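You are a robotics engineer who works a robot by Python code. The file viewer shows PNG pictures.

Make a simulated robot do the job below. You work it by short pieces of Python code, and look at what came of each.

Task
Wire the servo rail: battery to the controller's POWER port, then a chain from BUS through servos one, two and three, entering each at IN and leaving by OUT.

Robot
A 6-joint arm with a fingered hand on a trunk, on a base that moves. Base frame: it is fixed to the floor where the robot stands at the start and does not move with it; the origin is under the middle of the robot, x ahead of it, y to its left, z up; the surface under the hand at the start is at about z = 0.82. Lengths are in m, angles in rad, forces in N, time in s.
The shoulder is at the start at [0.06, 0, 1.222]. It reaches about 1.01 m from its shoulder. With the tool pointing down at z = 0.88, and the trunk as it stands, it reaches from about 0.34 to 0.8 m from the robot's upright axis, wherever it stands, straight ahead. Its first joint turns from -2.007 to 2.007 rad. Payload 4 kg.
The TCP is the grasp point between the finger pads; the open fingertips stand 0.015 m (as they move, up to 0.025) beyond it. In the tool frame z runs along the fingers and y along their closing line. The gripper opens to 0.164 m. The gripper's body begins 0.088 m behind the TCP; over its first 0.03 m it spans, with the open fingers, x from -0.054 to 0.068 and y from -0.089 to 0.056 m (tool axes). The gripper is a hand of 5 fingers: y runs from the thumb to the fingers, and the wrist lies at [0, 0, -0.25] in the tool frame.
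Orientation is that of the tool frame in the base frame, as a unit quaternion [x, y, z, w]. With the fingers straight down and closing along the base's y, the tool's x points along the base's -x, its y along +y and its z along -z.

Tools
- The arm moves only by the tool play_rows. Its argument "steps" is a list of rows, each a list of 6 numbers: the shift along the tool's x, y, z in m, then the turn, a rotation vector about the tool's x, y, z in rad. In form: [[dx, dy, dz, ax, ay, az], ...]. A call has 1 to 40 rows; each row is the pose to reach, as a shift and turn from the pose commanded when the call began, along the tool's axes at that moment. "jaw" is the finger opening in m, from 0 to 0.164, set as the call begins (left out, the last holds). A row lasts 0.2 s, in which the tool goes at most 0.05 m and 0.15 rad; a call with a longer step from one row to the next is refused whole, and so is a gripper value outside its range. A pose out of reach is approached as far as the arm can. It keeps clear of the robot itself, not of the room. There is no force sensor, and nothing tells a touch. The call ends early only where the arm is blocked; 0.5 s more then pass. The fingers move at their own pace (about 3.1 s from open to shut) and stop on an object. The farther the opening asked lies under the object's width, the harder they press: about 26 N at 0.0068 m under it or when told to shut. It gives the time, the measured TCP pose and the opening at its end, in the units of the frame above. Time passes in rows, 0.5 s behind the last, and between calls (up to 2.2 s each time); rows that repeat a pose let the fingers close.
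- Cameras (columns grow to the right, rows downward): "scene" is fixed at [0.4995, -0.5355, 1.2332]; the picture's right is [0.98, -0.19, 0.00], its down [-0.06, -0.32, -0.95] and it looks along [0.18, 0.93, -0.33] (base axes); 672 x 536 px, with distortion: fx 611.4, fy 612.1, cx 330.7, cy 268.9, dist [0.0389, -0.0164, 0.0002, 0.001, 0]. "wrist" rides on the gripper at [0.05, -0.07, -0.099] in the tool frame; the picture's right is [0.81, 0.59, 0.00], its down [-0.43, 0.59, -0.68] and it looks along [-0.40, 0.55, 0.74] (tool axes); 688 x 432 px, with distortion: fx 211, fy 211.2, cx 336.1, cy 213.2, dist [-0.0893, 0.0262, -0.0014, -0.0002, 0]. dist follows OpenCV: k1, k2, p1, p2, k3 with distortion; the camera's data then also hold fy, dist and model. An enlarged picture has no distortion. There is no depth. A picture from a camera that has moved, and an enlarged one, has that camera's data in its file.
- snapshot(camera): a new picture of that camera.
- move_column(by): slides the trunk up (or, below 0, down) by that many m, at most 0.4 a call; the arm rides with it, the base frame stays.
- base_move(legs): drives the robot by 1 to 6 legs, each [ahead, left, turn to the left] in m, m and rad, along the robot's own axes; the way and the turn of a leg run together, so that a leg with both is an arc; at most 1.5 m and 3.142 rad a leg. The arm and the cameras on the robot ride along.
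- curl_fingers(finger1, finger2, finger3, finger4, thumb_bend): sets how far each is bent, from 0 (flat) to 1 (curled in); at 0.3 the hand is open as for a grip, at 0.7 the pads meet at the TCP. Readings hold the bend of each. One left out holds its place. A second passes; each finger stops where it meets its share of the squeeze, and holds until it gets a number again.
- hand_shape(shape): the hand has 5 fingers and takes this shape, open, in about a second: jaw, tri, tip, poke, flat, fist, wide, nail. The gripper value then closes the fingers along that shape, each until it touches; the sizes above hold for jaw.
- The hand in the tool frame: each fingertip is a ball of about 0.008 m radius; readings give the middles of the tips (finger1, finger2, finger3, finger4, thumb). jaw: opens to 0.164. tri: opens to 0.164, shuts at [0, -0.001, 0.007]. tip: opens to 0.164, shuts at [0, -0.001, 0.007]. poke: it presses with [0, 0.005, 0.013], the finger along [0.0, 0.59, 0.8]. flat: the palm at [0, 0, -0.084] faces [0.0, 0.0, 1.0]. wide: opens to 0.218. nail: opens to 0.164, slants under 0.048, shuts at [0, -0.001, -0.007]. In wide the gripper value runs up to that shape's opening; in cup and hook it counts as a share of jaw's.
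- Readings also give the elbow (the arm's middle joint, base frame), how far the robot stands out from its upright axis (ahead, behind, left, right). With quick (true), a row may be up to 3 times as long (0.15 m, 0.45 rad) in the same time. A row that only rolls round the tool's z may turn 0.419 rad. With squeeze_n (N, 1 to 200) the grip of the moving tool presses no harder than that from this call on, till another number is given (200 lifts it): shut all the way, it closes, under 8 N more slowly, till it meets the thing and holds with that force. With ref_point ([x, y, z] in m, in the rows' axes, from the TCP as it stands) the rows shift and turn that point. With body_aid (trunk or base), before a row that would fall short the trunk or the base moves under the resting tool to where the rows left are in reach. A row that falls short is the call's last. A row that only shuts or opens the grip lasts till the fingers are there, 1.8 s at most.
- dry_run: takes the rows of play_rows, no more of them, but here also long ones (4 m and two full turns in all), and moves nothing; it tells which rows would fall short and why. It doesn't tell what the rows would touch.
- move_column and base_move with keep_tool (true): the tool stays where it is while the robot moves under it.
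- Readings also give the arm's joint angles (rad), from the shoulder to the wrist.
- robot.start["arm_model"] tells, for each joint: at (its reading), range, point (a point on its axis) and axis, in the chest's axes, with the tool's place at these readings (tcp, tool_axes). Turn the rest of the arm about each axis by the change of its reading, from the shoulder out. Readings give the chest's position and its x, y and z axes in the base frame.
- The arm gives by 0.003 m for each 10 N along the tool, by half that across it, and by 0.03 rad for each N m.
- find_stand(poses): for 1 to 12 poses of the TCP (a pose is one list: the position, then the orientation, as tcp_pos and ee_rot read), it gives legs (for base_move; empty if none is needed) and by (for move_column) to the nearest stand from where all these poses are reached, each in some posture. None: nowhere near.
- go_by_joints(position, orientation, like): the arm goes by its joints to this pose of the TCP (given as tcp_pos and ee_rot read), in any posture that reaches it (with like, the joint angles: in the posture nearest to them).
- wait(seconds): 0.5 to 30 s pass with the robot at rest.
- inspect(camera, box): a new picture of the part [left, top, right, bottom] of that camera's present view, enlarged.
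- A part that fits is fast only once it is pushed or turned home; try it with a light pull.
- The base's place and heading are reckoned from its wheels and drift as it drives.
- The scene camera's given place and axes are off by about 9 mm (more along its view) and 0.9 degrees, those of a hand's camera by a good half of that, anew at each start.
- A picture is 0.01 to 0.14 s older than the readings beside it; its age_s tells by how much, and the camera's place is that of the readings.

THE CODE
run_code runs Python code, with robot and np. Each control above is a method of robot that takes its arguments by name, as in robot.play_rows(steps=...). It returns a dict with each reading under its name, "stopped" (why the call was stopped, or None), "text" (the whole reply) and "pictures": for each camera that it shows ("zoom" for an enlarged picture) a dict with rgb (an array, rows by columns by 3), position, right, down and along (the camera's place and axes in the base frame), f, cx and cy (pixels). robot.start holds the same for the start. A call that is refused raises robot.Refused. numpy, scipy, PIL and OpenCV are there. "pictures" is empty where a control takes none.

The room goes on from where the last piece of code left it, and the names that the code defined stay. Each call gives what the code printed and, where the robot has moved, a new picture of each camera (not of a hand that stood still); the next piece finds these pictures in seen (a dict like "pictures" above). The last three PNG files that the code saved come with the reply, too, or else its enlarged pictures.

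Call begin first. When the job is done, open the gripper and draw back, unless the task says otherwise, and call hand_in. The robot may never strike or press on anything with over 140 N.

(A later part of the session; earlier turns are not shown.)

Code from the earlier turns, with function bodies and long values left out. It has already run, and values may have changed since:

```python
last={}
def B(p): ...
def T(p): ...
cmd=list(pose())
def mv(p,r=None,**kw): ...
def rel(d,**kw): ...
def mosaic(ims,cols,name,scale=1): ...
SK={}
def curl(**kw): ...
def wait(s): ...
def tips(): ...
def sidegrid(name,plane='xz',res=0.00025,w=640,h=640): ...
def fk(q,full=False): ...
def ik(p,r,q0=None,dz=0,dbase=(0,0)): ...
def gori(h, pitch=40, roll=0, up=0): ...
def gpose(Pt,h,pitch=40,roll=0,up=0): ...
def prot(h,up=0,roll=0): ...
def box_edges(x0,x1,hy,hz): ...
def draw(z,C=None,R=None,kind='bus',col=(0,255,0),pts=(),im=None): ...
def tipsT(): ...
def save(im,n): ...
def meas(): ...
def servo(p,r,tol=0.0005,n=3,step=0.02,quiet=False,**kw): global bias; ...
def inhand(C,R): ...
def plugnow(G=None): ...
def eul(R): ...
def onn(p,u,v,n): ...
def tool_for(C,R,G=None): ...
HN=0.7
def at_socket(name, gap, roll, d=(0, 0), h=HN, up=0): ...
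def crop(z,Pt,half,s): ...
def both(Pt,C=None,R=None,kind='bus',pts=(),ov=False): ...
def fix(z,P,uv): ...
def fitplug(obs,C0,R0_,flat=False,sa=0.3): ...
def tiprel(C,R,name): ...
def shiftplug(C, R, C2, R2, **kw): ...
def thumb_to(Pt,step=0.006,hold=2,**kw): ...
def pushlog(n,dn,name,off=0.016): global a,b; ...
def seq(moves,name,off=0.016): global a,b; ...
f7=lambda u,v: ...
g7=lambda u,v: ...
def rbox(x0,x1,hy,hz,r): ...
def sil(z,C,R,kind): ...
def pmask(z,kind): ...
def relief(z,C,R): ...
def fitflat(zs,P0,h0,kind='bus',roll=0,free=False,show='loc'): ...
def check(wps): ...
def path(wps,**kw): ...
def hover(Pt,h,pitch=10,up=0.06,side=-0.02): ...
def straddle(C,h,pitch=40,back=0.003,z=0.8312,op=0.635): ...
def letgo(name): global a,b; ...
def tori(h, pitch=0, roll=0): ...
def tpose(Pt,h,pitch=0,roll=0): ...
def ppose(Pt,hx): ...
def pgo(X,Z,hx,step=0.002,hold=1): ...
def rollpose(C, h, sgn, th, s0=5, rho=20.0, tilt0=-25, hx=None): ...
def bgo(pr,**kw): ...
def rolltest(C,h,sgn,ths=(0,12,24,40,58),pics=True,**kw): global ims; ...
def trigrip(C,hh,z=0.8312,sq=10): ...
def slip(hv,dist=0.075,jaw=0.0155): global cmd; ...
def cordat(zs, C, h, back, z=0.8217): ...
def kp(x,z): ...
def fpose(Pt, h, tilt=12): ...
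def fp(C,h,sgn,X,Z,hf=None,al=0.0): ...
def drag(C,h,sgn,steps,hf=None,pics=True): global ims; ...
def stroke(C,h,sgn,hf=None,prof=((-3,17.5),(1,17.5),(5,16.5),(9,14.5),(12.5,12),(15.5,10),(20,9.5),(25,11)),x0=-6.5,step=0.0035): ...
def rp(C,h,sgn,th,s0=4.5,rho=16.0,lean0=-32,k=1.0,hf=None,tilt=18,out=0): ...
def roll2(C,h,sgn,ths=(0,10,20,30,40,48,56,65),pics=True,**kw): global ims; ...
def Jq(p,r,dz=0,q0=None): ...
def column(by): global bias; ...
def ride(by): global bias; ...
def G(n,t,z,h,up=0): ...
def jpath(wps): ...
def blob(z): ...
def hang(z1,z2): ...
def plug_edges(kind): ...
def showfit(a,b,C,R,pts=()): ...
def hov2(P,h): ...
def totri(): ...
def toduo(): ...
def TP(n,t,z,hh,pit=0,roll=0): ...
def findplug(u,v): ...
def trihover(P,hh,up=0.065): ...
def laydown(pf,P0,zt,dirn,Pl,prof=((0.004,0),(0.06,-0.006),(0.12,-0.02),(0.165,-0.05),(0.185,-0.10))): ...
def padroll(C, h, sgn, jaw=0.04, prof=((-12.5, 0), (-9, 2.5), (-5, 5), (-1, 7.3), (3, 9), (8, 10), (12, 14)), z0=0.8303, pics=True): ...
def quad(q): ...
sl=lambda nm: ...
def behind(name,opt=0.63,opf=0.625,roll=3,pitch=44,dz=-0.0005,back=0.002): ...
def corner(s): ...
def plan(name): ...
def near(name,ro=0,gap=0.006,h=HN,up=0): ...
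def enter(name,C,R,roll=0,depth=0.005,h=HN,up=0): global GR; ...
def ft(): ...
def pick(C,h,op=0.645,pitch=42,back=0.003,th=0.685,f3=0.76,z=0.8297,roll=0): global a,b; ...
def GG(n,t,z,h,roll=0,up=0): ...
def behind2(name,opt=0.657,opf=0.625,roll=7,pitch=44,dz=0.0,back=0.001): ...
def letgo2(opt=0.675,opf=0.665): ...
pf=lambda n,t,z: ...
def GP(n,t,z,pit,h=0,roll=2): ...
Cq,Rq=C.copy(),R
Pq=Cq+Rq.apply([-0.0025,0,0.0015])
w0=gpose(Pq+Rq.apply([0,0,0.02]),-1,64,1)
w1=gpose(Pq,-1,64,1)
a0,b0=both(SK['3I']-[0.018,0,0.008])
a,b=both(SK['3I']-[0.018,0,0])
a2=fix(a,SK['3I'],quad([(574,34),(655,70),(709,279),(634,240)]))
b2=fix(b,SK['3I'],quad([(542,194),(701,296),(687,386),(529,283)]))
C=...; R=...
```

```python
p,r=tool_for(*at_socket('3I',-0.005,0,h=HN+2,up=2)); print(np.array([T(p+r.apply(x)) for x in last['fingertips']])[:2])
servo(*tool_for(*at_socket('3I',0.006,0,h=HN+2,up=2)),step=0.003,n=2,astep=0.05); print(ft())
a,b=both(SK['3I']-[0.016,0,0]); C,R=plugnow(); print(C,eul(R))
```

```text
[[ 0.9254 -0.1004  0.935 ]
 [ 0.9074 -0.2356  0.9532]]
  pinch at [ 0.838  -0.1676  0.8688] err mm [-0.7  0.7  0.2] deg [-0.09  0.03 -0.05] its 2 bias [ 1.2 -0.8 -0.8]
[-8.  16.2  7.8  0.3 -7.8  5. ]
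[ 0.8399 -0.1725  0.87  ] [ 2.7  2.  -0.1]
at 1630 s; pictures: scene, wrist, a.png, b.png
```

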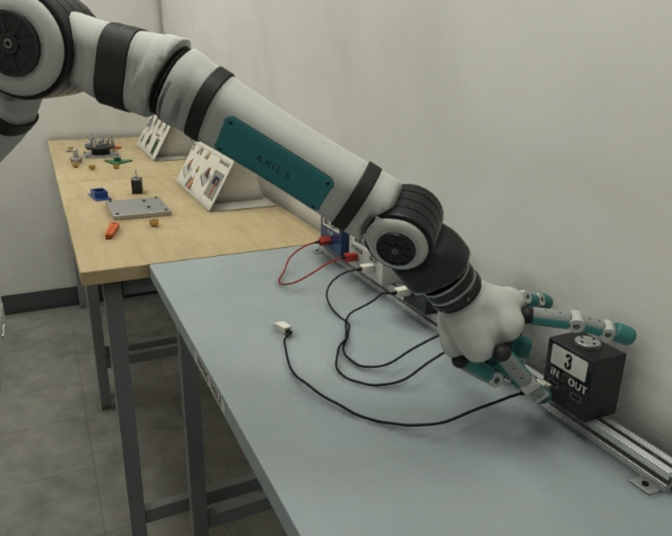

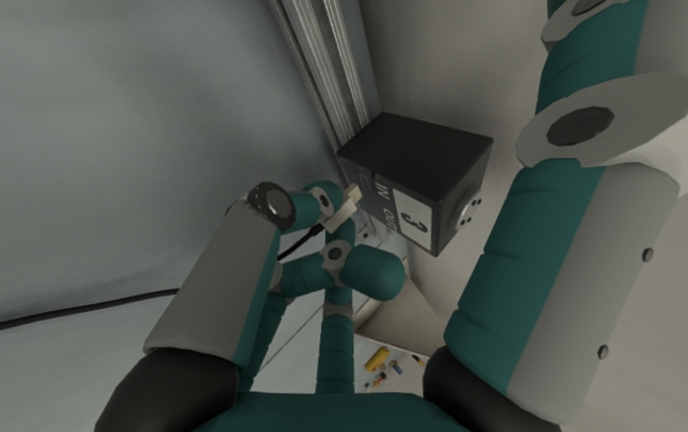

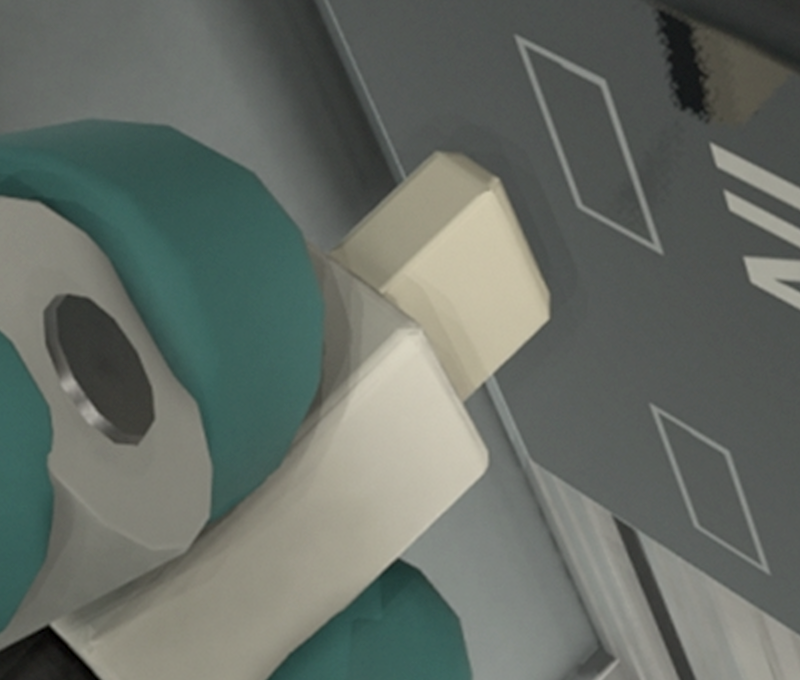

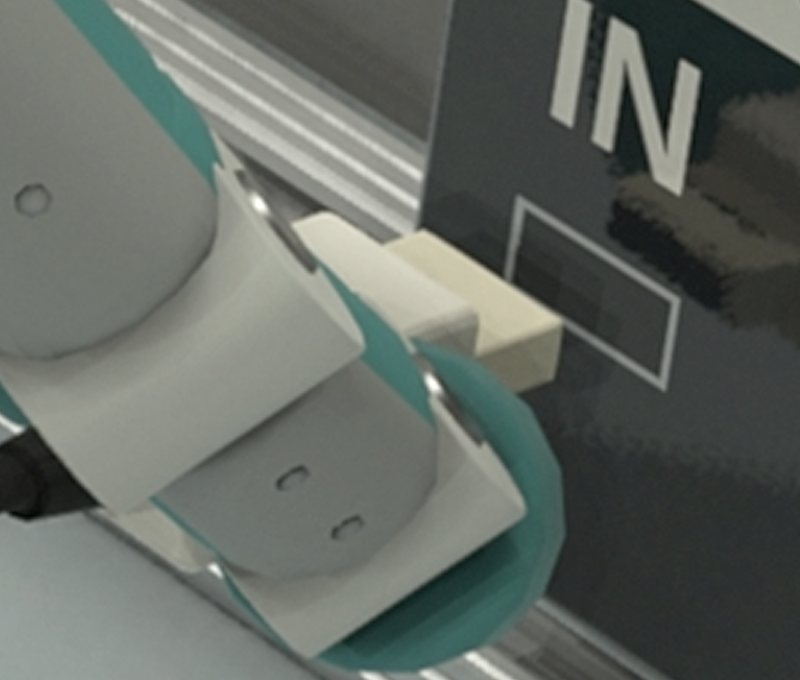

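```python
a2=fix(a,SK['3I'],quad([(516,35),(605,80),(662,253),(580,207)])); b2=fix(b,SK['3I'],quad([(519,197),(680,299),(666,390),(506,288)]))
C,R=fitplug([(a2,{'FTL':(417,327),'FTR':(490,463),'bTL':(498,180),'bTR':(552,312),'bBL':(443,150),'eTL':(315,415),'eTR':(340,612)}),(b2,{'FTL':(326,210),'FTR':(478,311),'bTL':(425,228),'bTR':(563,320),'bBR':(555,378),'RBR':(190,577)})],C,R,sa=0.1)
d=tiprel(C,R,'3I'); showfit(a2,b2,C,R,pts=sl('3I'))
if np.abs(d[1:]).max()<3 and abs(eul(R)[2])<7: enter('3I',C,R,roll=0,depth=0.0045,h=HN+1.5,up=1.5)
print(np.round(tipsT(),4))
```

```text
shift mm [ 0.1 -0.1  0.2]
  shift mm [-0.1  0.2  0.1]
plug [ 0.8403 -0.1726  0.8699] h,up,roll [4.  2.8 0.4] rms mm 0.41
  tip rel socket (in, left, up) mm [-6.4  1.1  0.5]
0 err [-1.1 -0.3 -0.3] tips [-8.8 16.1  8.   0.3 -7.8  5. ]
[[ 0.9274 -0.104   0.9328]
 [ 0.9062 -0.2387  0.9512]
 [ 0.8473 -0.1876  0.8705]
 [ 0.8362 -0.1598  0.9254]
 [ 0.8505 -0.162   0.8703]]
at 1633 s; pictures: scene, wrist, m.png, a.png, b.png
```

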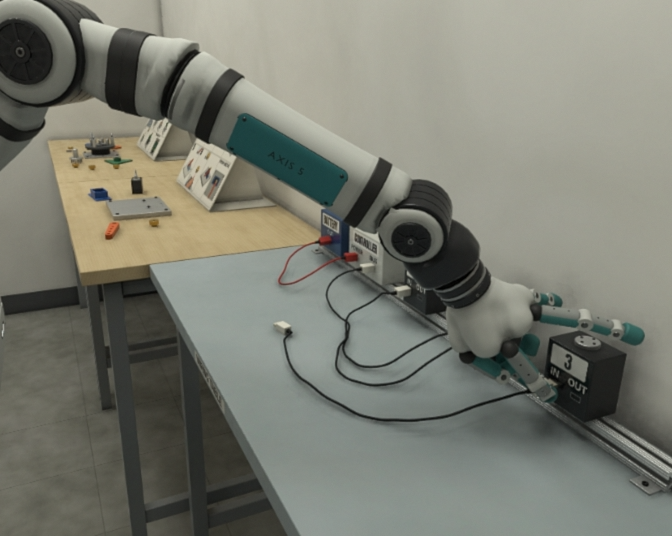

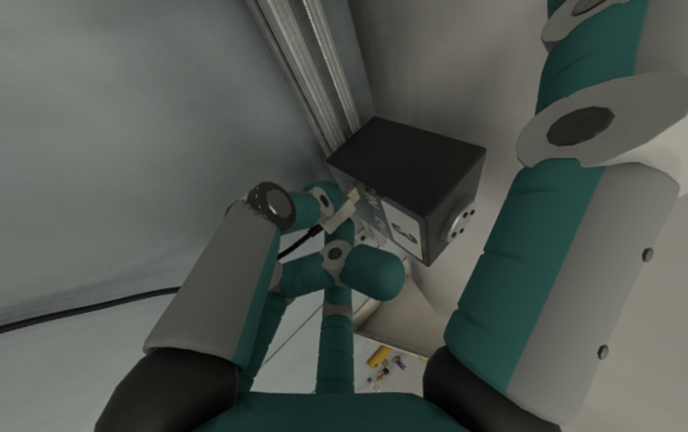

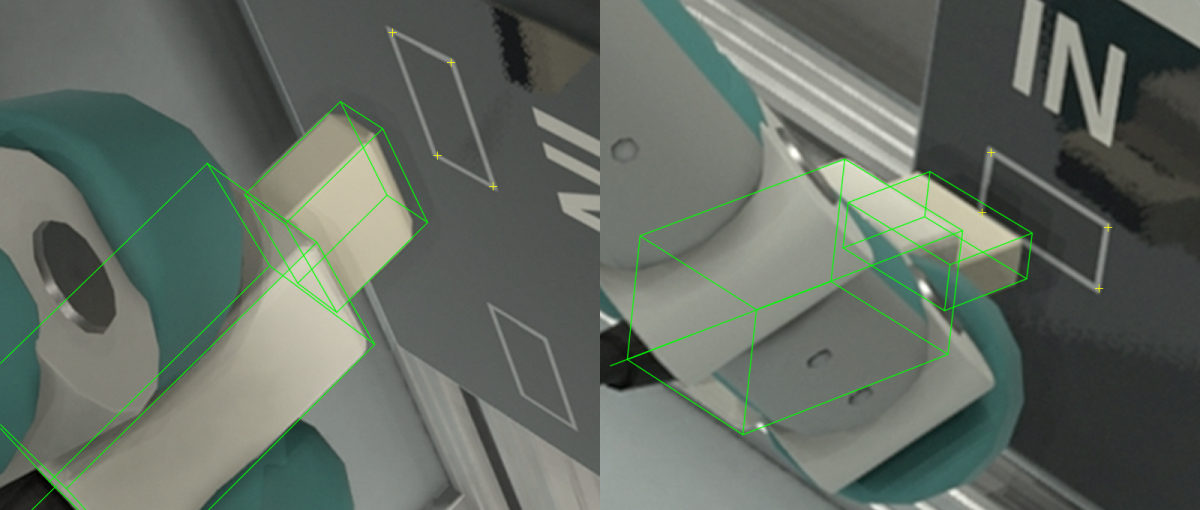

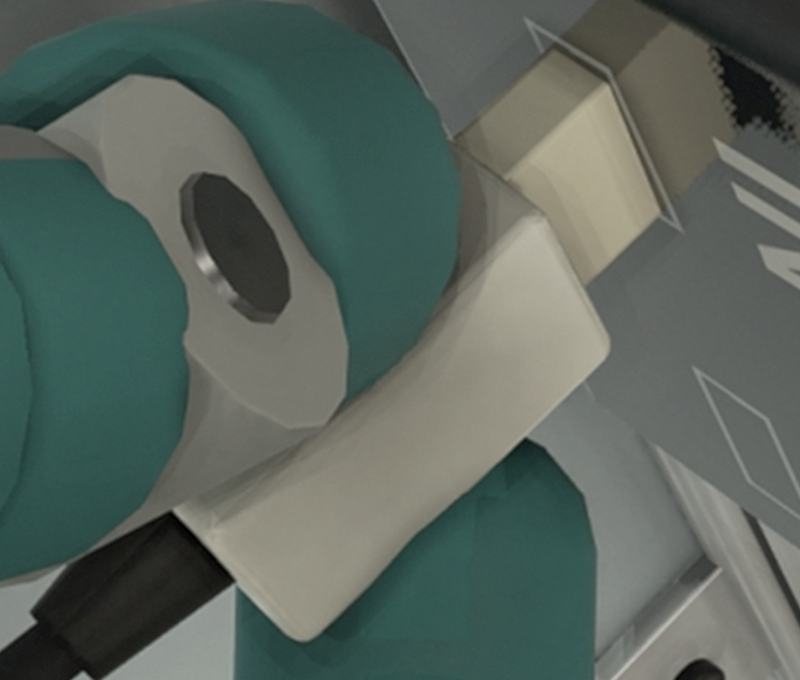

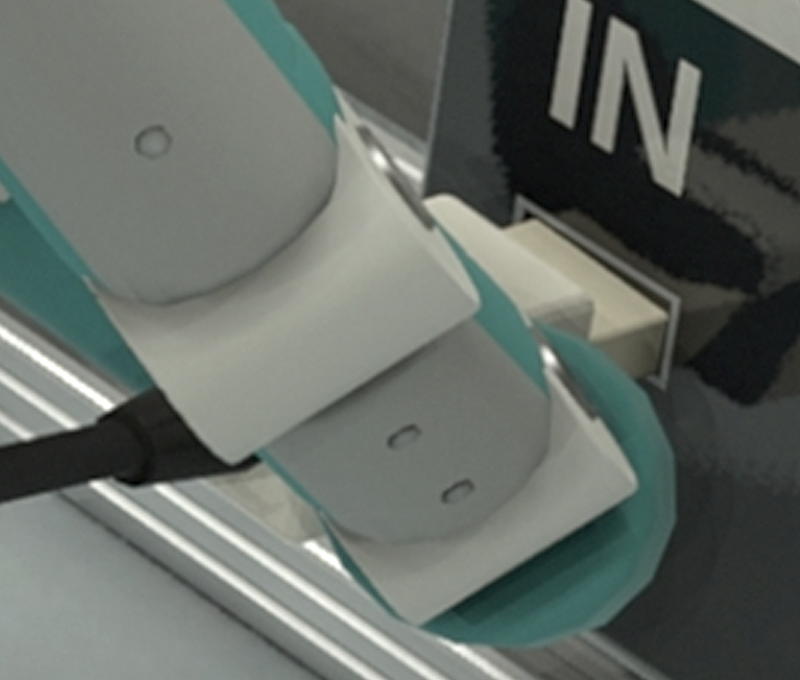

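```python
seq([(2,0,0),(1.5,0,0)],'3I'); print(np.round(tipsT()[0],4))
a,b=behind2('3I',opt=0.65,opf=0.63,roll=3,back=0.002,dz=-0.003); print(ft()); print(np.round(tipsT()[[2,4]],4))
```

```text
0 err [-2.8  1.6 -0.4] tips [-8.6 15.3  8.2  0.3 -7.8  5. ]
1 err [-0.7 -1.4  0.3] tips [ -9.    9.7   6.7  -0.4 -14.3  10.6]
[ 0.9314 -0.1042  0.9331]
[-12.9  18.9   7.3   0.5 -18.    6.1]
  pinch at [ 0.8283 -0.173   0.8668] err mm [-0.2 -0.4 -0.7] deg [-0.16  0.21  0.24] its 2 bias [ 1.5 -1.3 -0.6]
[-13.2  18.5   7.3   0.5 -18.    6.1]
[[ 0.827  -0.1951  0.8639]
 [ 0.8268 -0.1563  0.868 ]]
at 1641 s; pictures: scene, wrist, m.png, a.png, b.png
```

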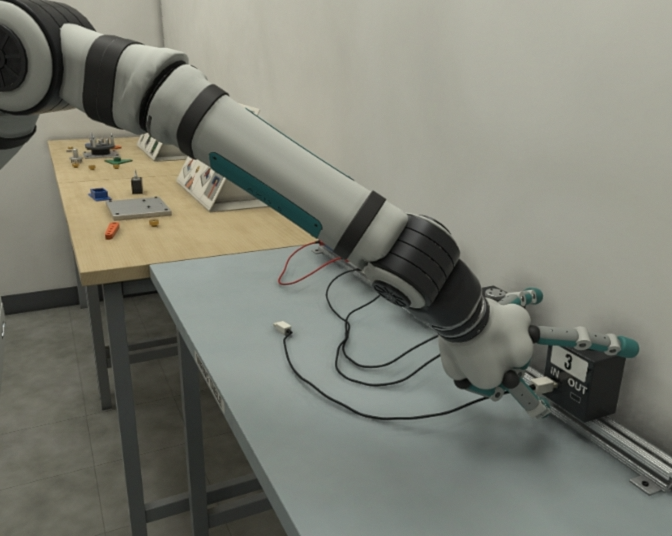

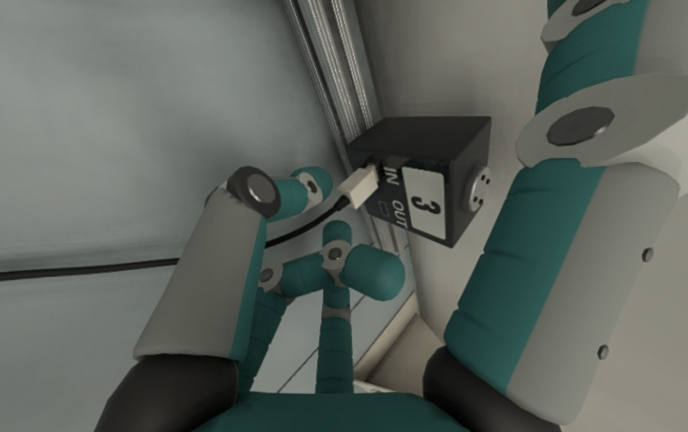

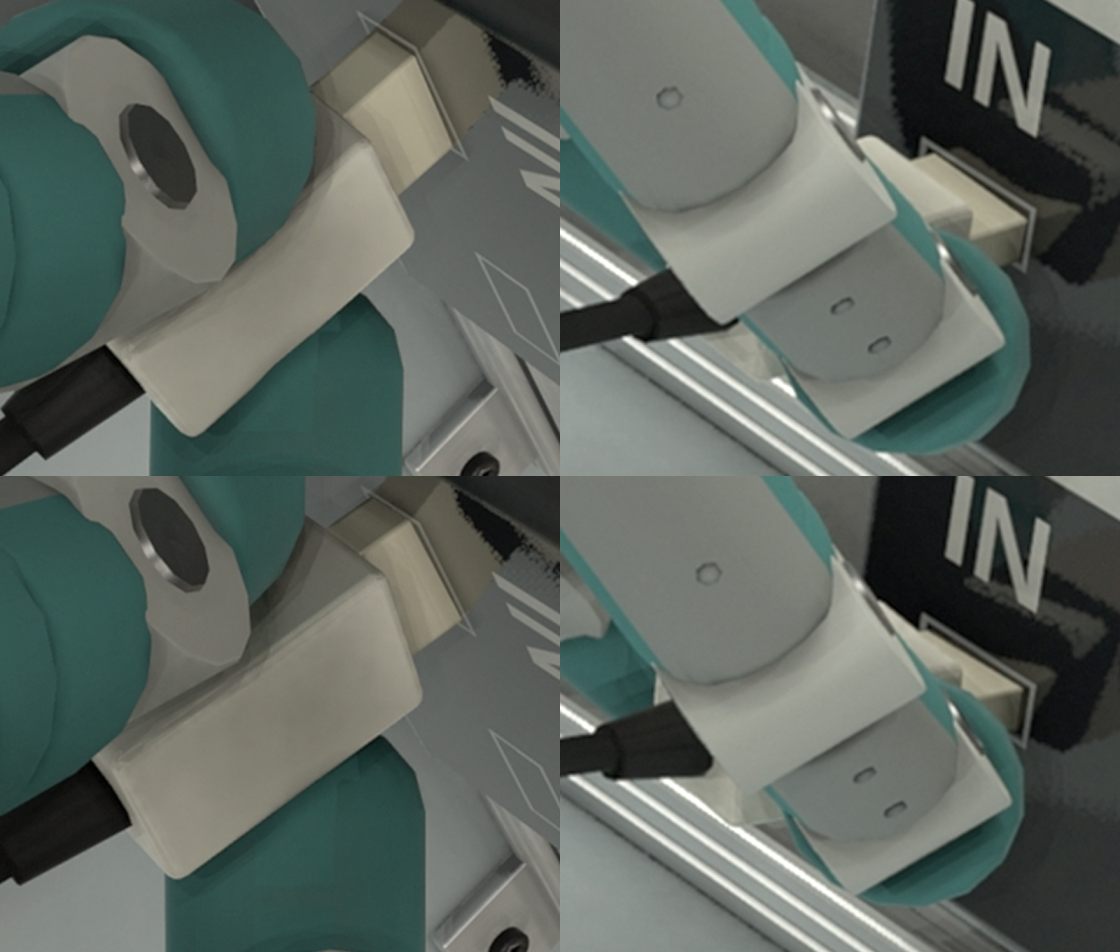

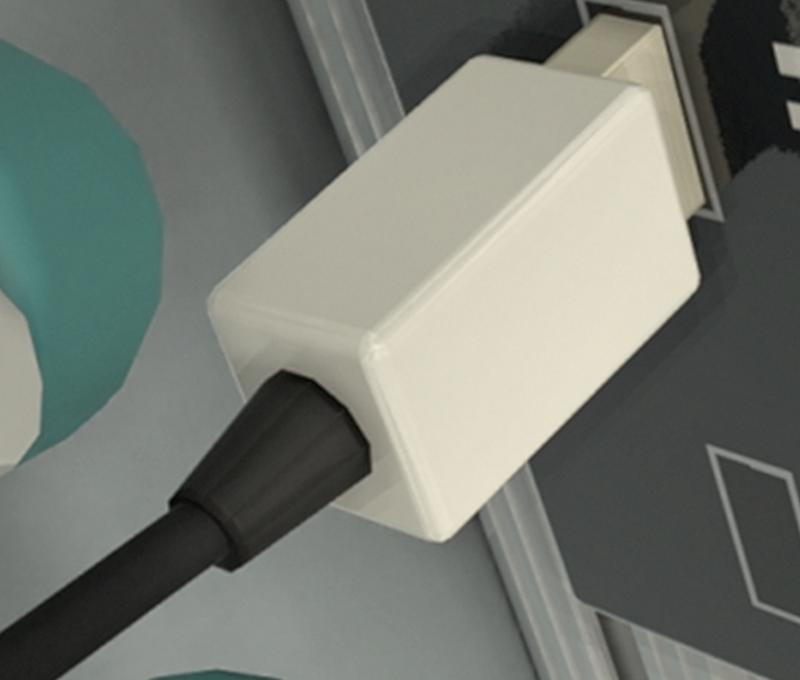

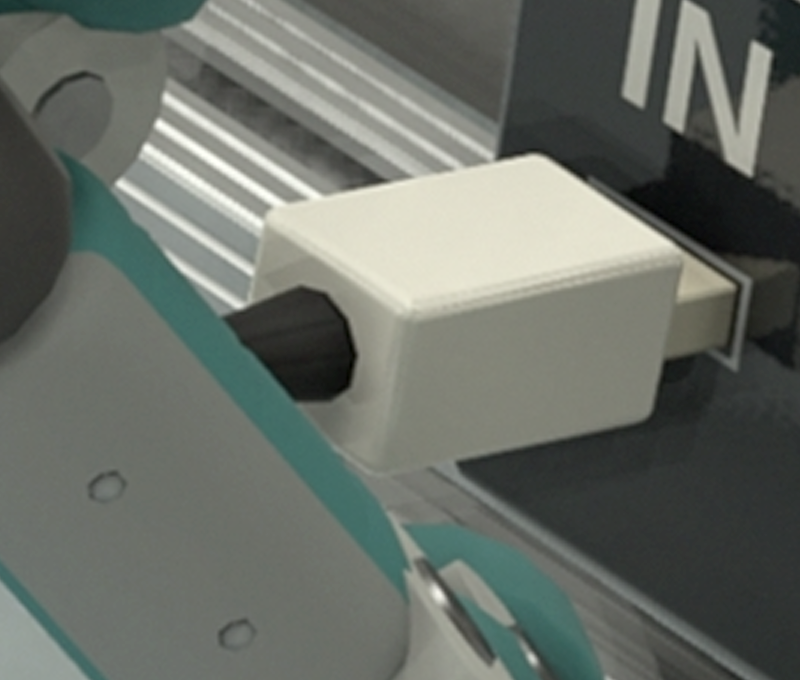

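```python
b2=fix(b,SK['3I'],quad([(590,177),(751,280),(737,371),(577,268)]))
C,R=fitplug([(a,{'FTL':(648,84),'FTR':(702,284),'RTR':(444,547),'RTL':(372,347),'FBL':(477,53),'RBL':(204,302)}),(b2,{'FTL':(541,151),'FTR':(686,258),'RTR':(407,312),'RTL':(266,212),'FBR':(652,420),'RBR':(378,480)})],SK['3I']-[0.017,0,0],prot(0,0,0),sa=0.3)
tiprel(C,R,'3I'); print('rear',C+R.apply([-0.012,0,0]),'rel',C+R.apply(corner('rel')))
C_,R_=fitplug([(b2,{'FTL':(528,166),'FTR':(675,270),'RTR':(388,362),'RTL':(250,260),'FBR':(657,430)})],C,R,sa=0.3); print('earlier rear',C_+R_.apply([-0.012,0,0]))
pm,rm=meas()
for x in ([-5,6.8,6.3],[0.3,-8.9,6.3]): print('closed tip',T(pm+rm.apply(np.array(x)/1000)))
```

```text
shift mm [-0.1  0.2  0.1]
plug [ 0.8514 -0.1719  0.8712] h,up,roll [ 0.5 -2.7  0.8] rms mm 0.43
  tip rel socket (in, left, up) mm [ 4.7  0.3 -0.3]
rear [ 0.8394 -0.172   0.8718] rel [ 0.8301 -0.1721  0.8722]
plug [ 0.8345 -0.1878  0.8819] h,up,roll [0.4 3.  1.7] rms mm 0.17
earlier rear [ 0.8225 -0.1879  0.8812]
closed tip [ 0.8295 -0.1811  0.8684]
closed tip [ 0.8294 -0.1646  0.8693]
at 1641 s; pictures: none, as the robot has not moved
```

```python
pm,rm=meas(); servo(pm+B([0,0.0007,0.0024]),rm,step=0.002,n=3)
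curl(thumb_bend=0.70,finger3=0.73); print(ft(),np.round(tipsT()[[2,4]],4))
def gap(): return np.linalg.norm(ft()[:3]-ft()[3:])
print(gap())
a,b=both(SK['3I']-[0.022,0,0]); im0=[a['rgb'],b['rgb']]
if ft()[0]<-3.5:
    seq([(4,0,0)],'3I',0.018); print(gap())
mosaic(im0,2,'m',0.6)
```

```text
pinch at [ 0.8278 -0.1717  0.8692] err mm [-0.6  0.6 -0. ] deg [-0.02 -0.1  -0.14] its 3 bias [ 1.5 -1.   0. ]
[-1.9  4.   3.8  0.3 -9.7  6.7] [[ 0.8285 -0.1765  0.874 ]
 [ 0.8288 -0.1626  0.8711]]
14.175330683973478
at 1644 s; pictures: scene, wrist, a.png, b.png, m.png
```

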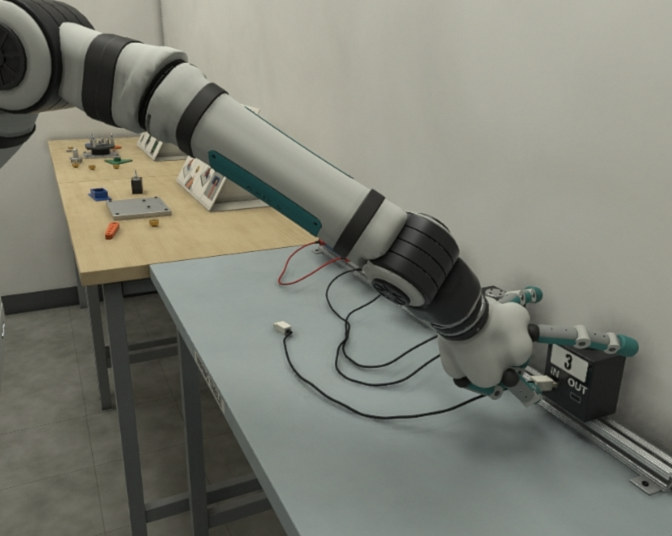

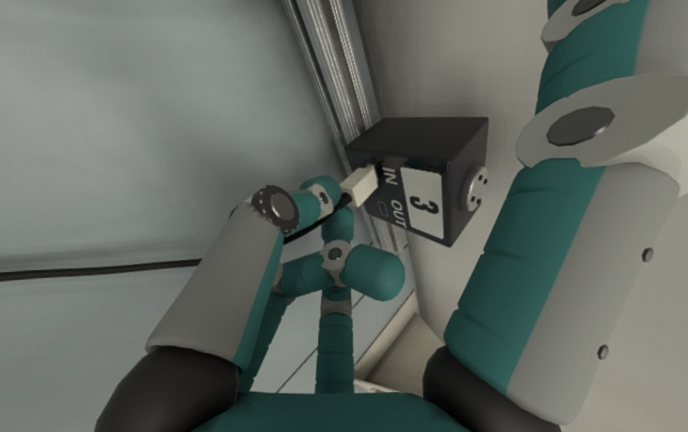

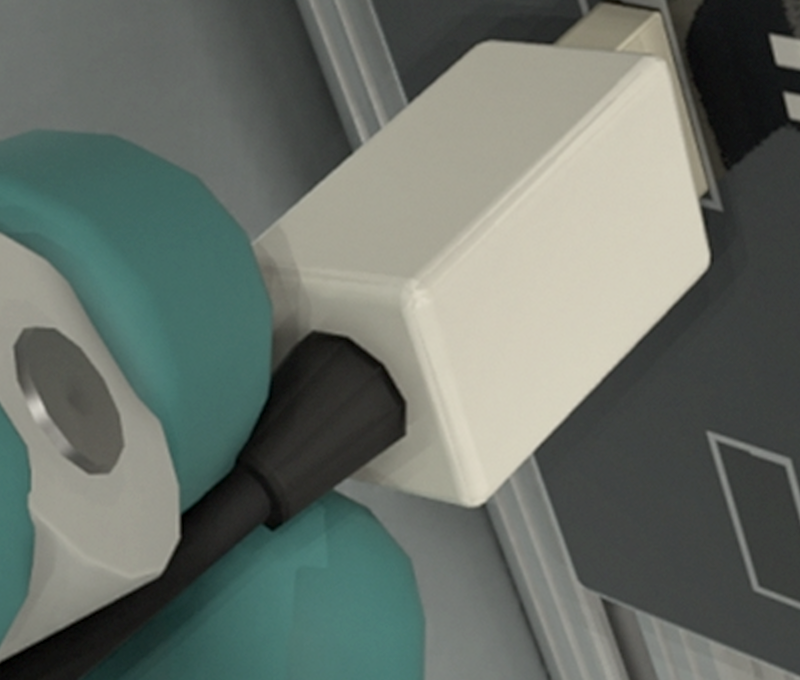

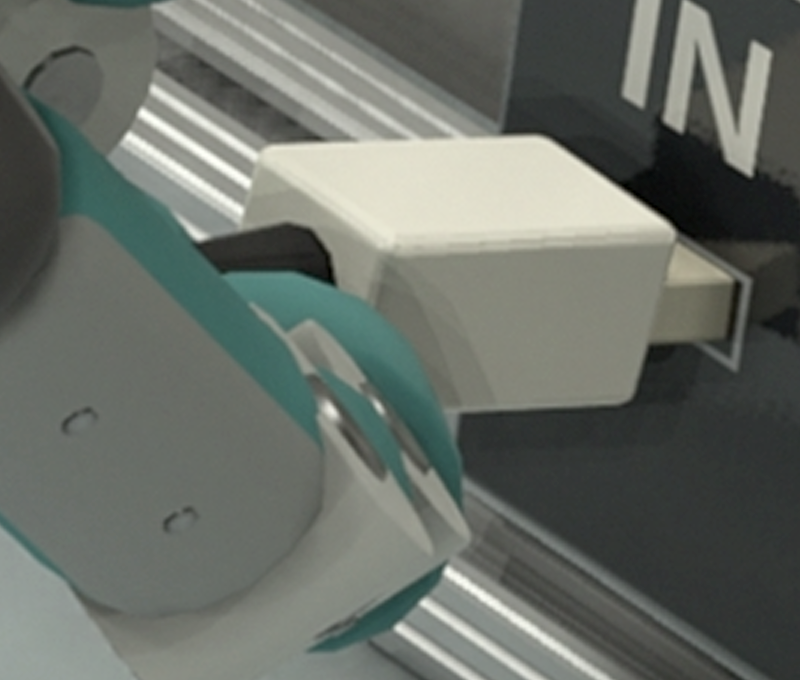

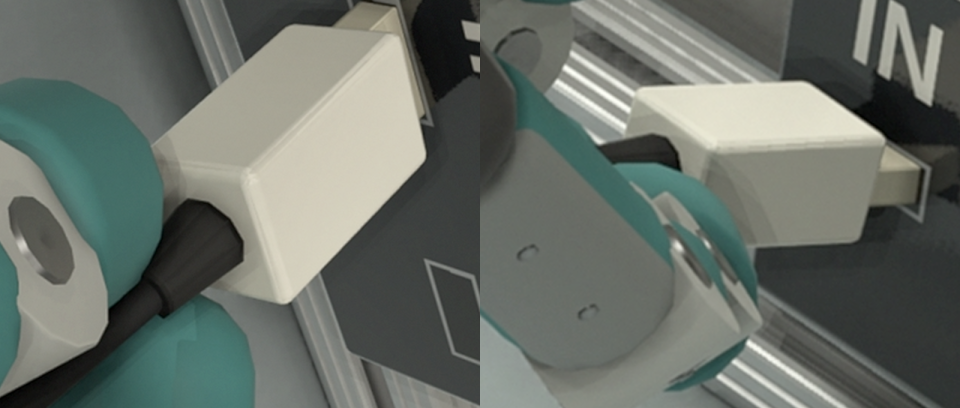

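```python
rel([0,0,-0.003],step=0.001,hold=1,quiet=True)
curl(thumb_bend=0.675,finger3=0.665); print(ft(),np.round(tipsT()[[2,4]],4))
a,b=both(SK['3I']-[0.022,0,0])
```

```text
[ -9.8  13.    5.4   0.3 -14.5   6.1] [[ 0.8264 -0.1873  0.8658]
 [ 0.8274 -0.1581  0.8675]]
at 1647 s; pictures: scene, wrist, a.png, b.png
```

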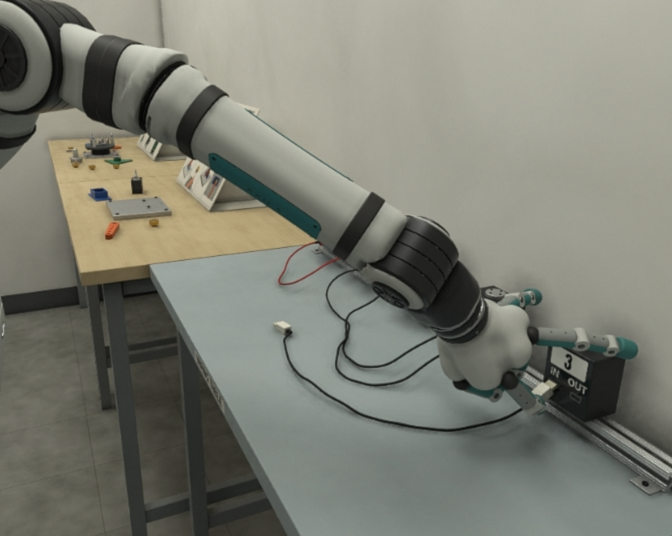

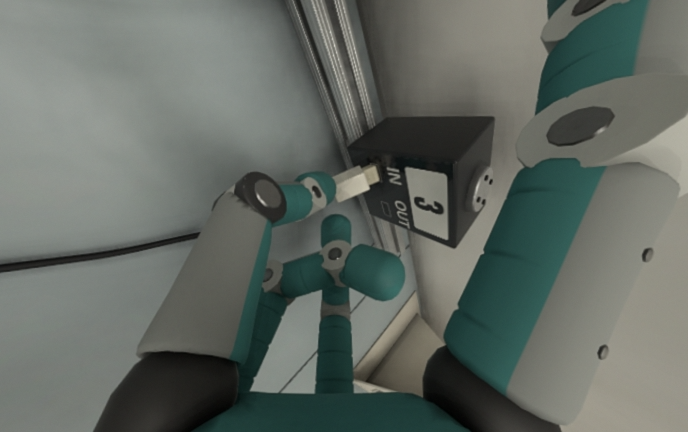

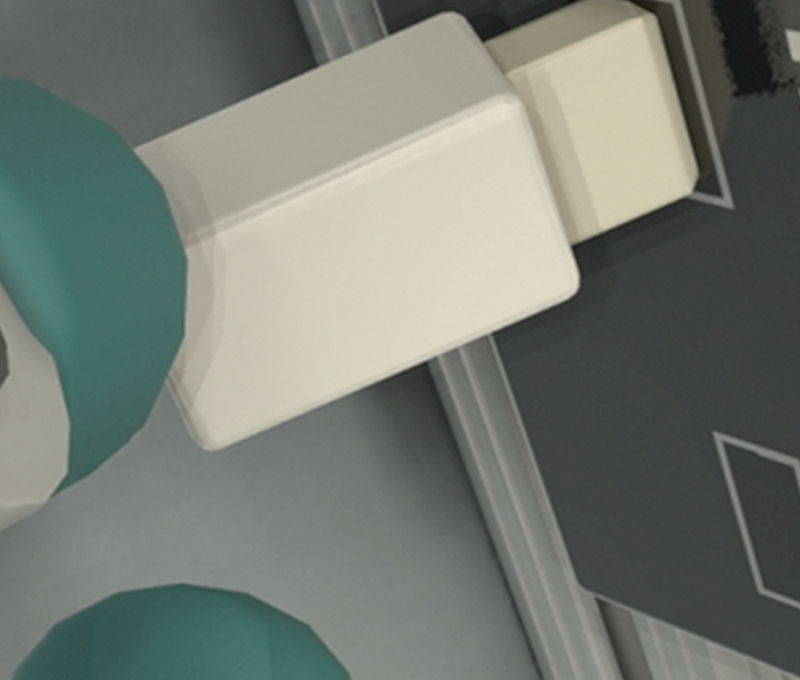

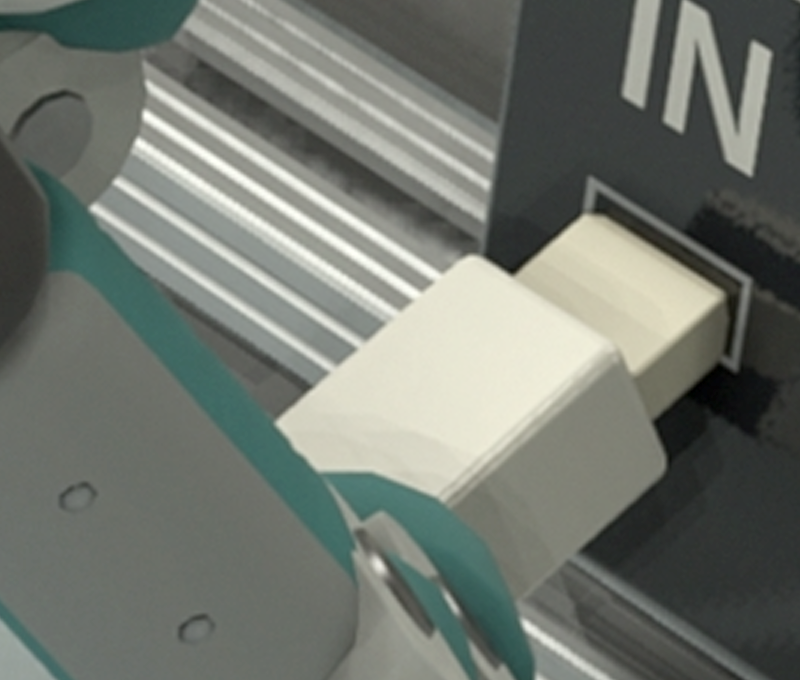

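```python
b2=fix(b,SK['3I'],quad([(590,177),(751,280),(737,371),(577,268)]))
C,R=fitplug([(a,{'FTL':(516,97),'FTR':(582,291),'RTR':(208,453),'FBL':(455,10),'bTL':(655,14),'bTR':(700,185),'eTL':(230,228)}),(b2,{'FTL':(474,252),'FTR':(620,350),'FBR':(668,467),'bTL':(594,212),'bTR':(726,297),'bBR':(728,345),'eTL':(300,402),'eTR':(460,490)})],Cq,Rq,sa=0.3)
tiprel(C,R,'3I'); print(Cq,eul(Rq))
Cq,Rq=C.copy(),R
rel([0,0,0.012],step=0.003,hold=0,quiet=True); curl(thumb_bend=0.645,finger3=0.635)
Pq=Cq+Rq.apply([-0.0035,0,0.0015]); hq=eul(Rq)[0]
w0=gpose(Pq+Rq.apply([0,0,0.02]),hq-1,66,1); w1=gpose(Pq,hq-1,66,1); check([w0,w1])
servo(*w0,step=0.004,n=2,astep=0.06)
servo(*w1,step=0.003,n=3)
print('tips in plug frame',np.round(Rq.inv().apply(tipsT()[[2,4]]-Cq)*1000,1))
a,b=both(SK['3I']-[0.018,0,0.008])
```

```text
shift mm [-0.1  0.2  0.1]
plug [ 0.8522 -0.1715  0.8594] h,up,roll [ 1.  29.5  1.3] rms mm 0.45
  tip rel socket (in, left, up) mm [ 2.8  0.9 -0.3]
[ 0.8508 -0.1716  0.8602] [-1.7 27.9  0.8]
  pinch at [ 0.8383 -0.1729  0.8762] err mm [-0.3 -0.8 -0.3] deg [0.19 0.02 0.19] its 2 bias [ 1.3 -0.7 -0.8]
  pinch at [ 0.8482 -0.1709  0.8594] err mm [-0.2  0.7  0.4] deg [-0.17 -0.03  0.34] its 3 bias [ 1.1 -1.  -1.7]
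tips in plug frame [[ -6.3 -20.2   1.9]
 [ -5.   19.6   1.2]]
at 1655 s; pictures: scene, wrist, a.png, b.png
```

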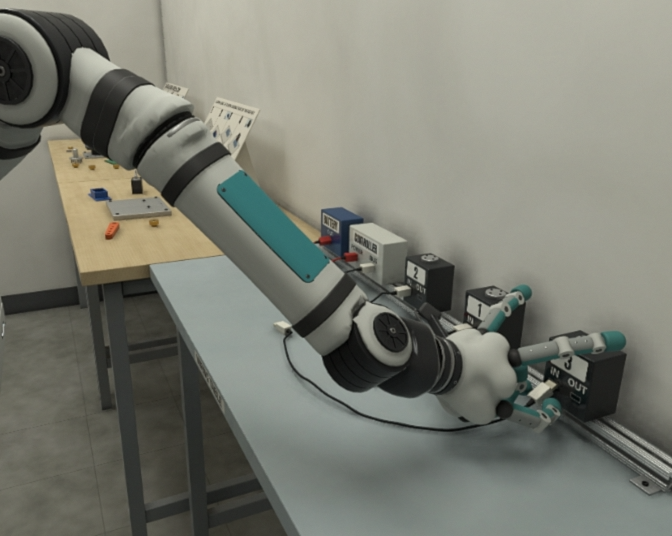

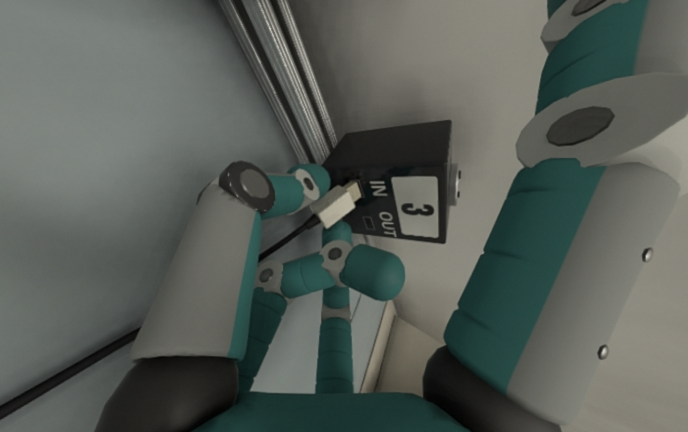

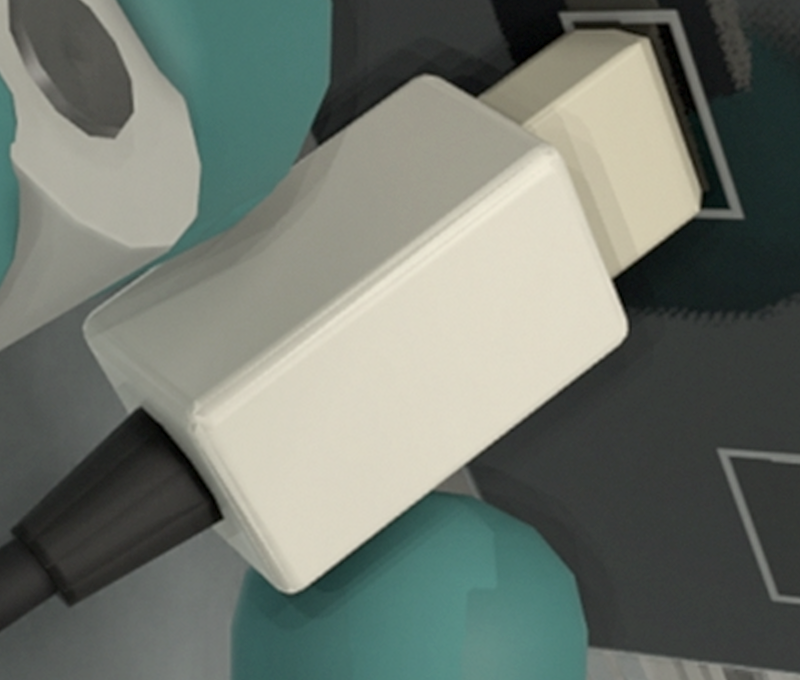

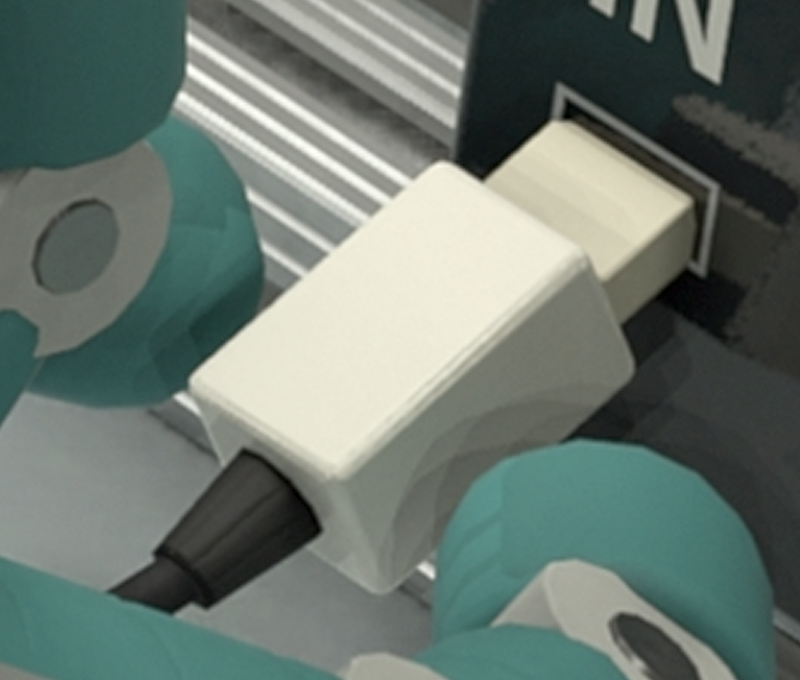

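```python
curl(thumb_bend=0.672,finger3=0.665); print(ft())
curl(thumb_bend=0.685,finger3=0.76); print(ft(),last['bend'],gap()); a0,b0=both(SK['3I']-[0.018,0,0.008])
assert gap()>22
GR=inhand(Cq,Rq)
mv(cmd[0]+B(Rq.apply([-0.007,0,0])),step=0.002,hold=0,quiet=True)
servo(*tool_for(*at_socket('3I',0.007,0)),step=0.003,n=2,astep=0.05); print(ft())
mosaic([a0['rgb'],b0['rgb']],2,'m',0.6)
a,b=both(SK['3I']-[0.018,0,0]); C,R=plugnow(); print(C,eul(R)); print(np.round(tipsT(),4))
```

```text
[ -9.9  12.4   5.9   0.1 -14.7   6. ]
[ -6.8  12.7   5.6  -0.1 -11.9   8.4] [0.06, 0.03, 0.68, 1.0, 0.69] 25.649366463910958
  pinch at [ 0.8358 -0.1703  0.8715] err mm [0.4 0.9 0.2] deg [-0.4  -0.07 -0.26] its 2 bias [ 1.1 -1.2 -0.8]
[ -5.3  13.    6.   -0.5 -11.1   7.3]
[ 0.84   -0.1716  0.8707] [ 0.4  0.1 -0.4]
[[ 0.9057 -0.1012  0.9415]
 [ 0.9043 -0.2388  0.9453]
 [ 0.8374 -0.1842  0.8742]
 [ 0.8231 -0.1684  0.929 ]
 [ 0.8361 -0.1598  0.8709]]
at 1662 s; pictures: scene, wrist, m.png, a.png, b.png
```

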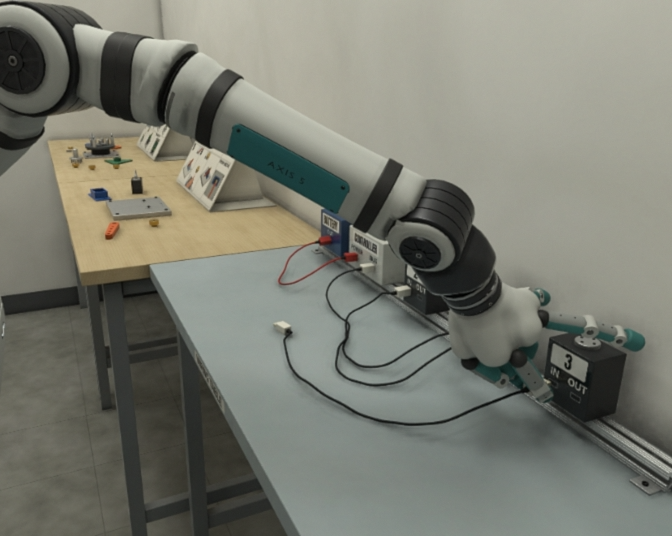

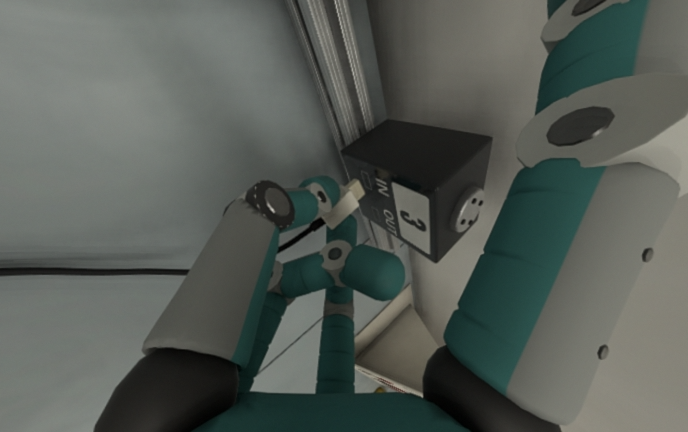

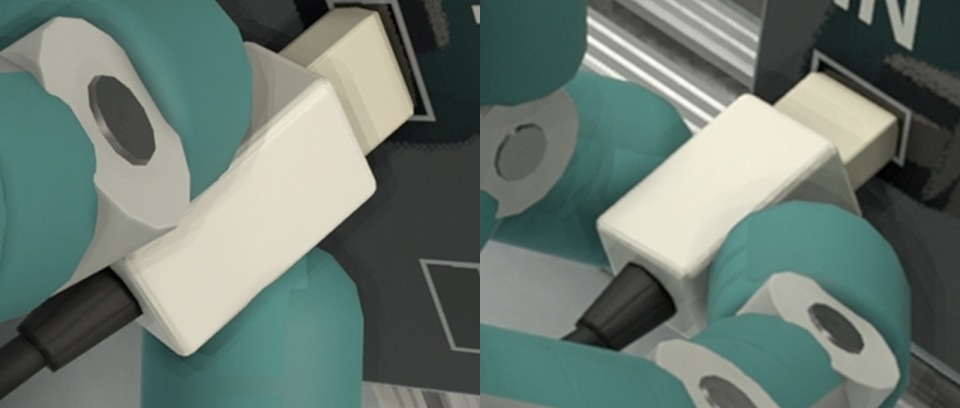

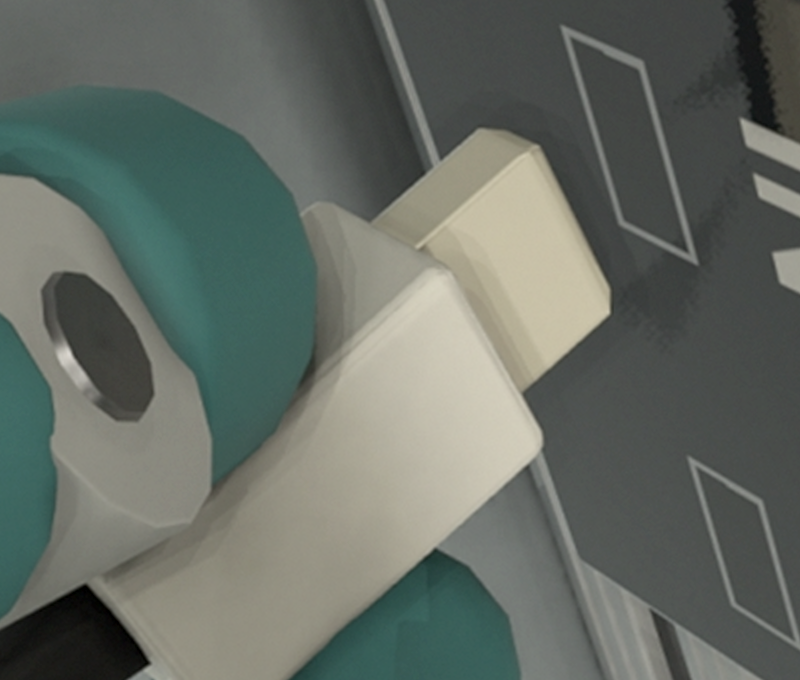

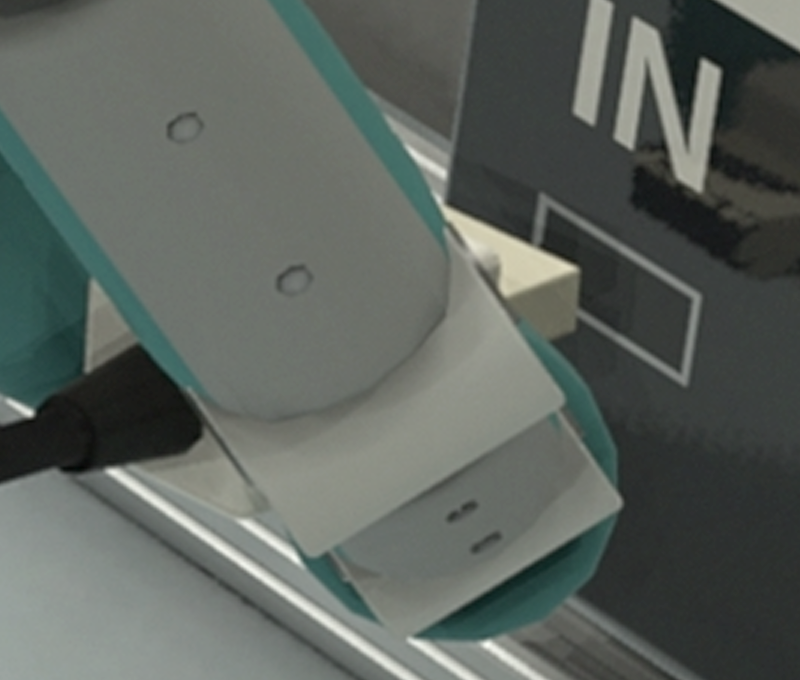

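```python
a2=fix(a,SK['3I'],quad([(562,25),(643,62),(698,265),(619,224)])); b2=fix(b,SK['3I'],quad([(542,194),(701,296),(687,386),(529,283)]))
C,R=fitplug([(a2,{'FTL':(443,266),'FTR':(546,445),'FBL':(322,198),'bTL':(540,146),'bTR':(613,305),'bBL':(486,126),'eTL':(340,358),'eTR':(400,582)}),(b2,{'bTR':(579,270),'bBR':(577,328),'RTL':(91,277),'RBR':(245,520),'rel':(52,433)})],C,R,sa=0.5)
d=tiprel(C,R,'3I'); showfit(a2,b2,C,R,pts=sl('3I')); GR=inhand(C,R); plan('3I')
print('tips in plug frame',np.round(R.inv().apply(tipsT()[[2,4]]-C)*1000,1))
servo(*tool_for(*at_socket('3I',0.005,0,h=HN+0.5,up=0)),step=0.003,n=2,astep=0.05); print(ft())
a,b=both(SK['3I']-[0.016,0,0]); C,R=plugnow(); print(C,eul(R))
```

```text
shift mm [-0.2 -0.7  0.5]
  shift mm [-0.1  0.2  0.1]
plug [ 0.8402 -0.1728  0.873 ] h,up,roll [ 6.   0.  -7.1] rms mm 0.36
  tip rel socket (in, left, up) mm [-6.5  1.7  2.4]
[[ 0.9242 -0.1164  0.9472]
 [ 0.9099 -0.2526  0.934 ]
 [ 0.8484 -0.1837  0.871 ]
 [ 0.8357 -0.1736  0.9275]
 [ 0.8494 -0.1591  0.8708]] ([0.59, 0.75, 1.25, 0.57, 0.7, 0.44], np.float64(0.0))
z [ 0.59    0.022  -0.8071] cam [ 0.8179 -0.0949  0.9812]
tips in plug frame [[ -3.9 -11.1  -0.2]
 [ -2.7  13.5  -0.4]]
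  pinch at [ 0.8383 -0.1698  0.8703] err mm [ 0.9 -0.2  0.8] deg [ 0.06 -0.16 -0.21] its 2 bias [ 1.6 -1.1 -1. ]
[ -5.3  13.9   6.6  -0.2 -11.2   6.3]
[ 0.8425 -0.1728  0.8714] [1.  0.2 0.1]
at 1664 s; pictures: scene, wrist, m.png, a.png, b.png
```

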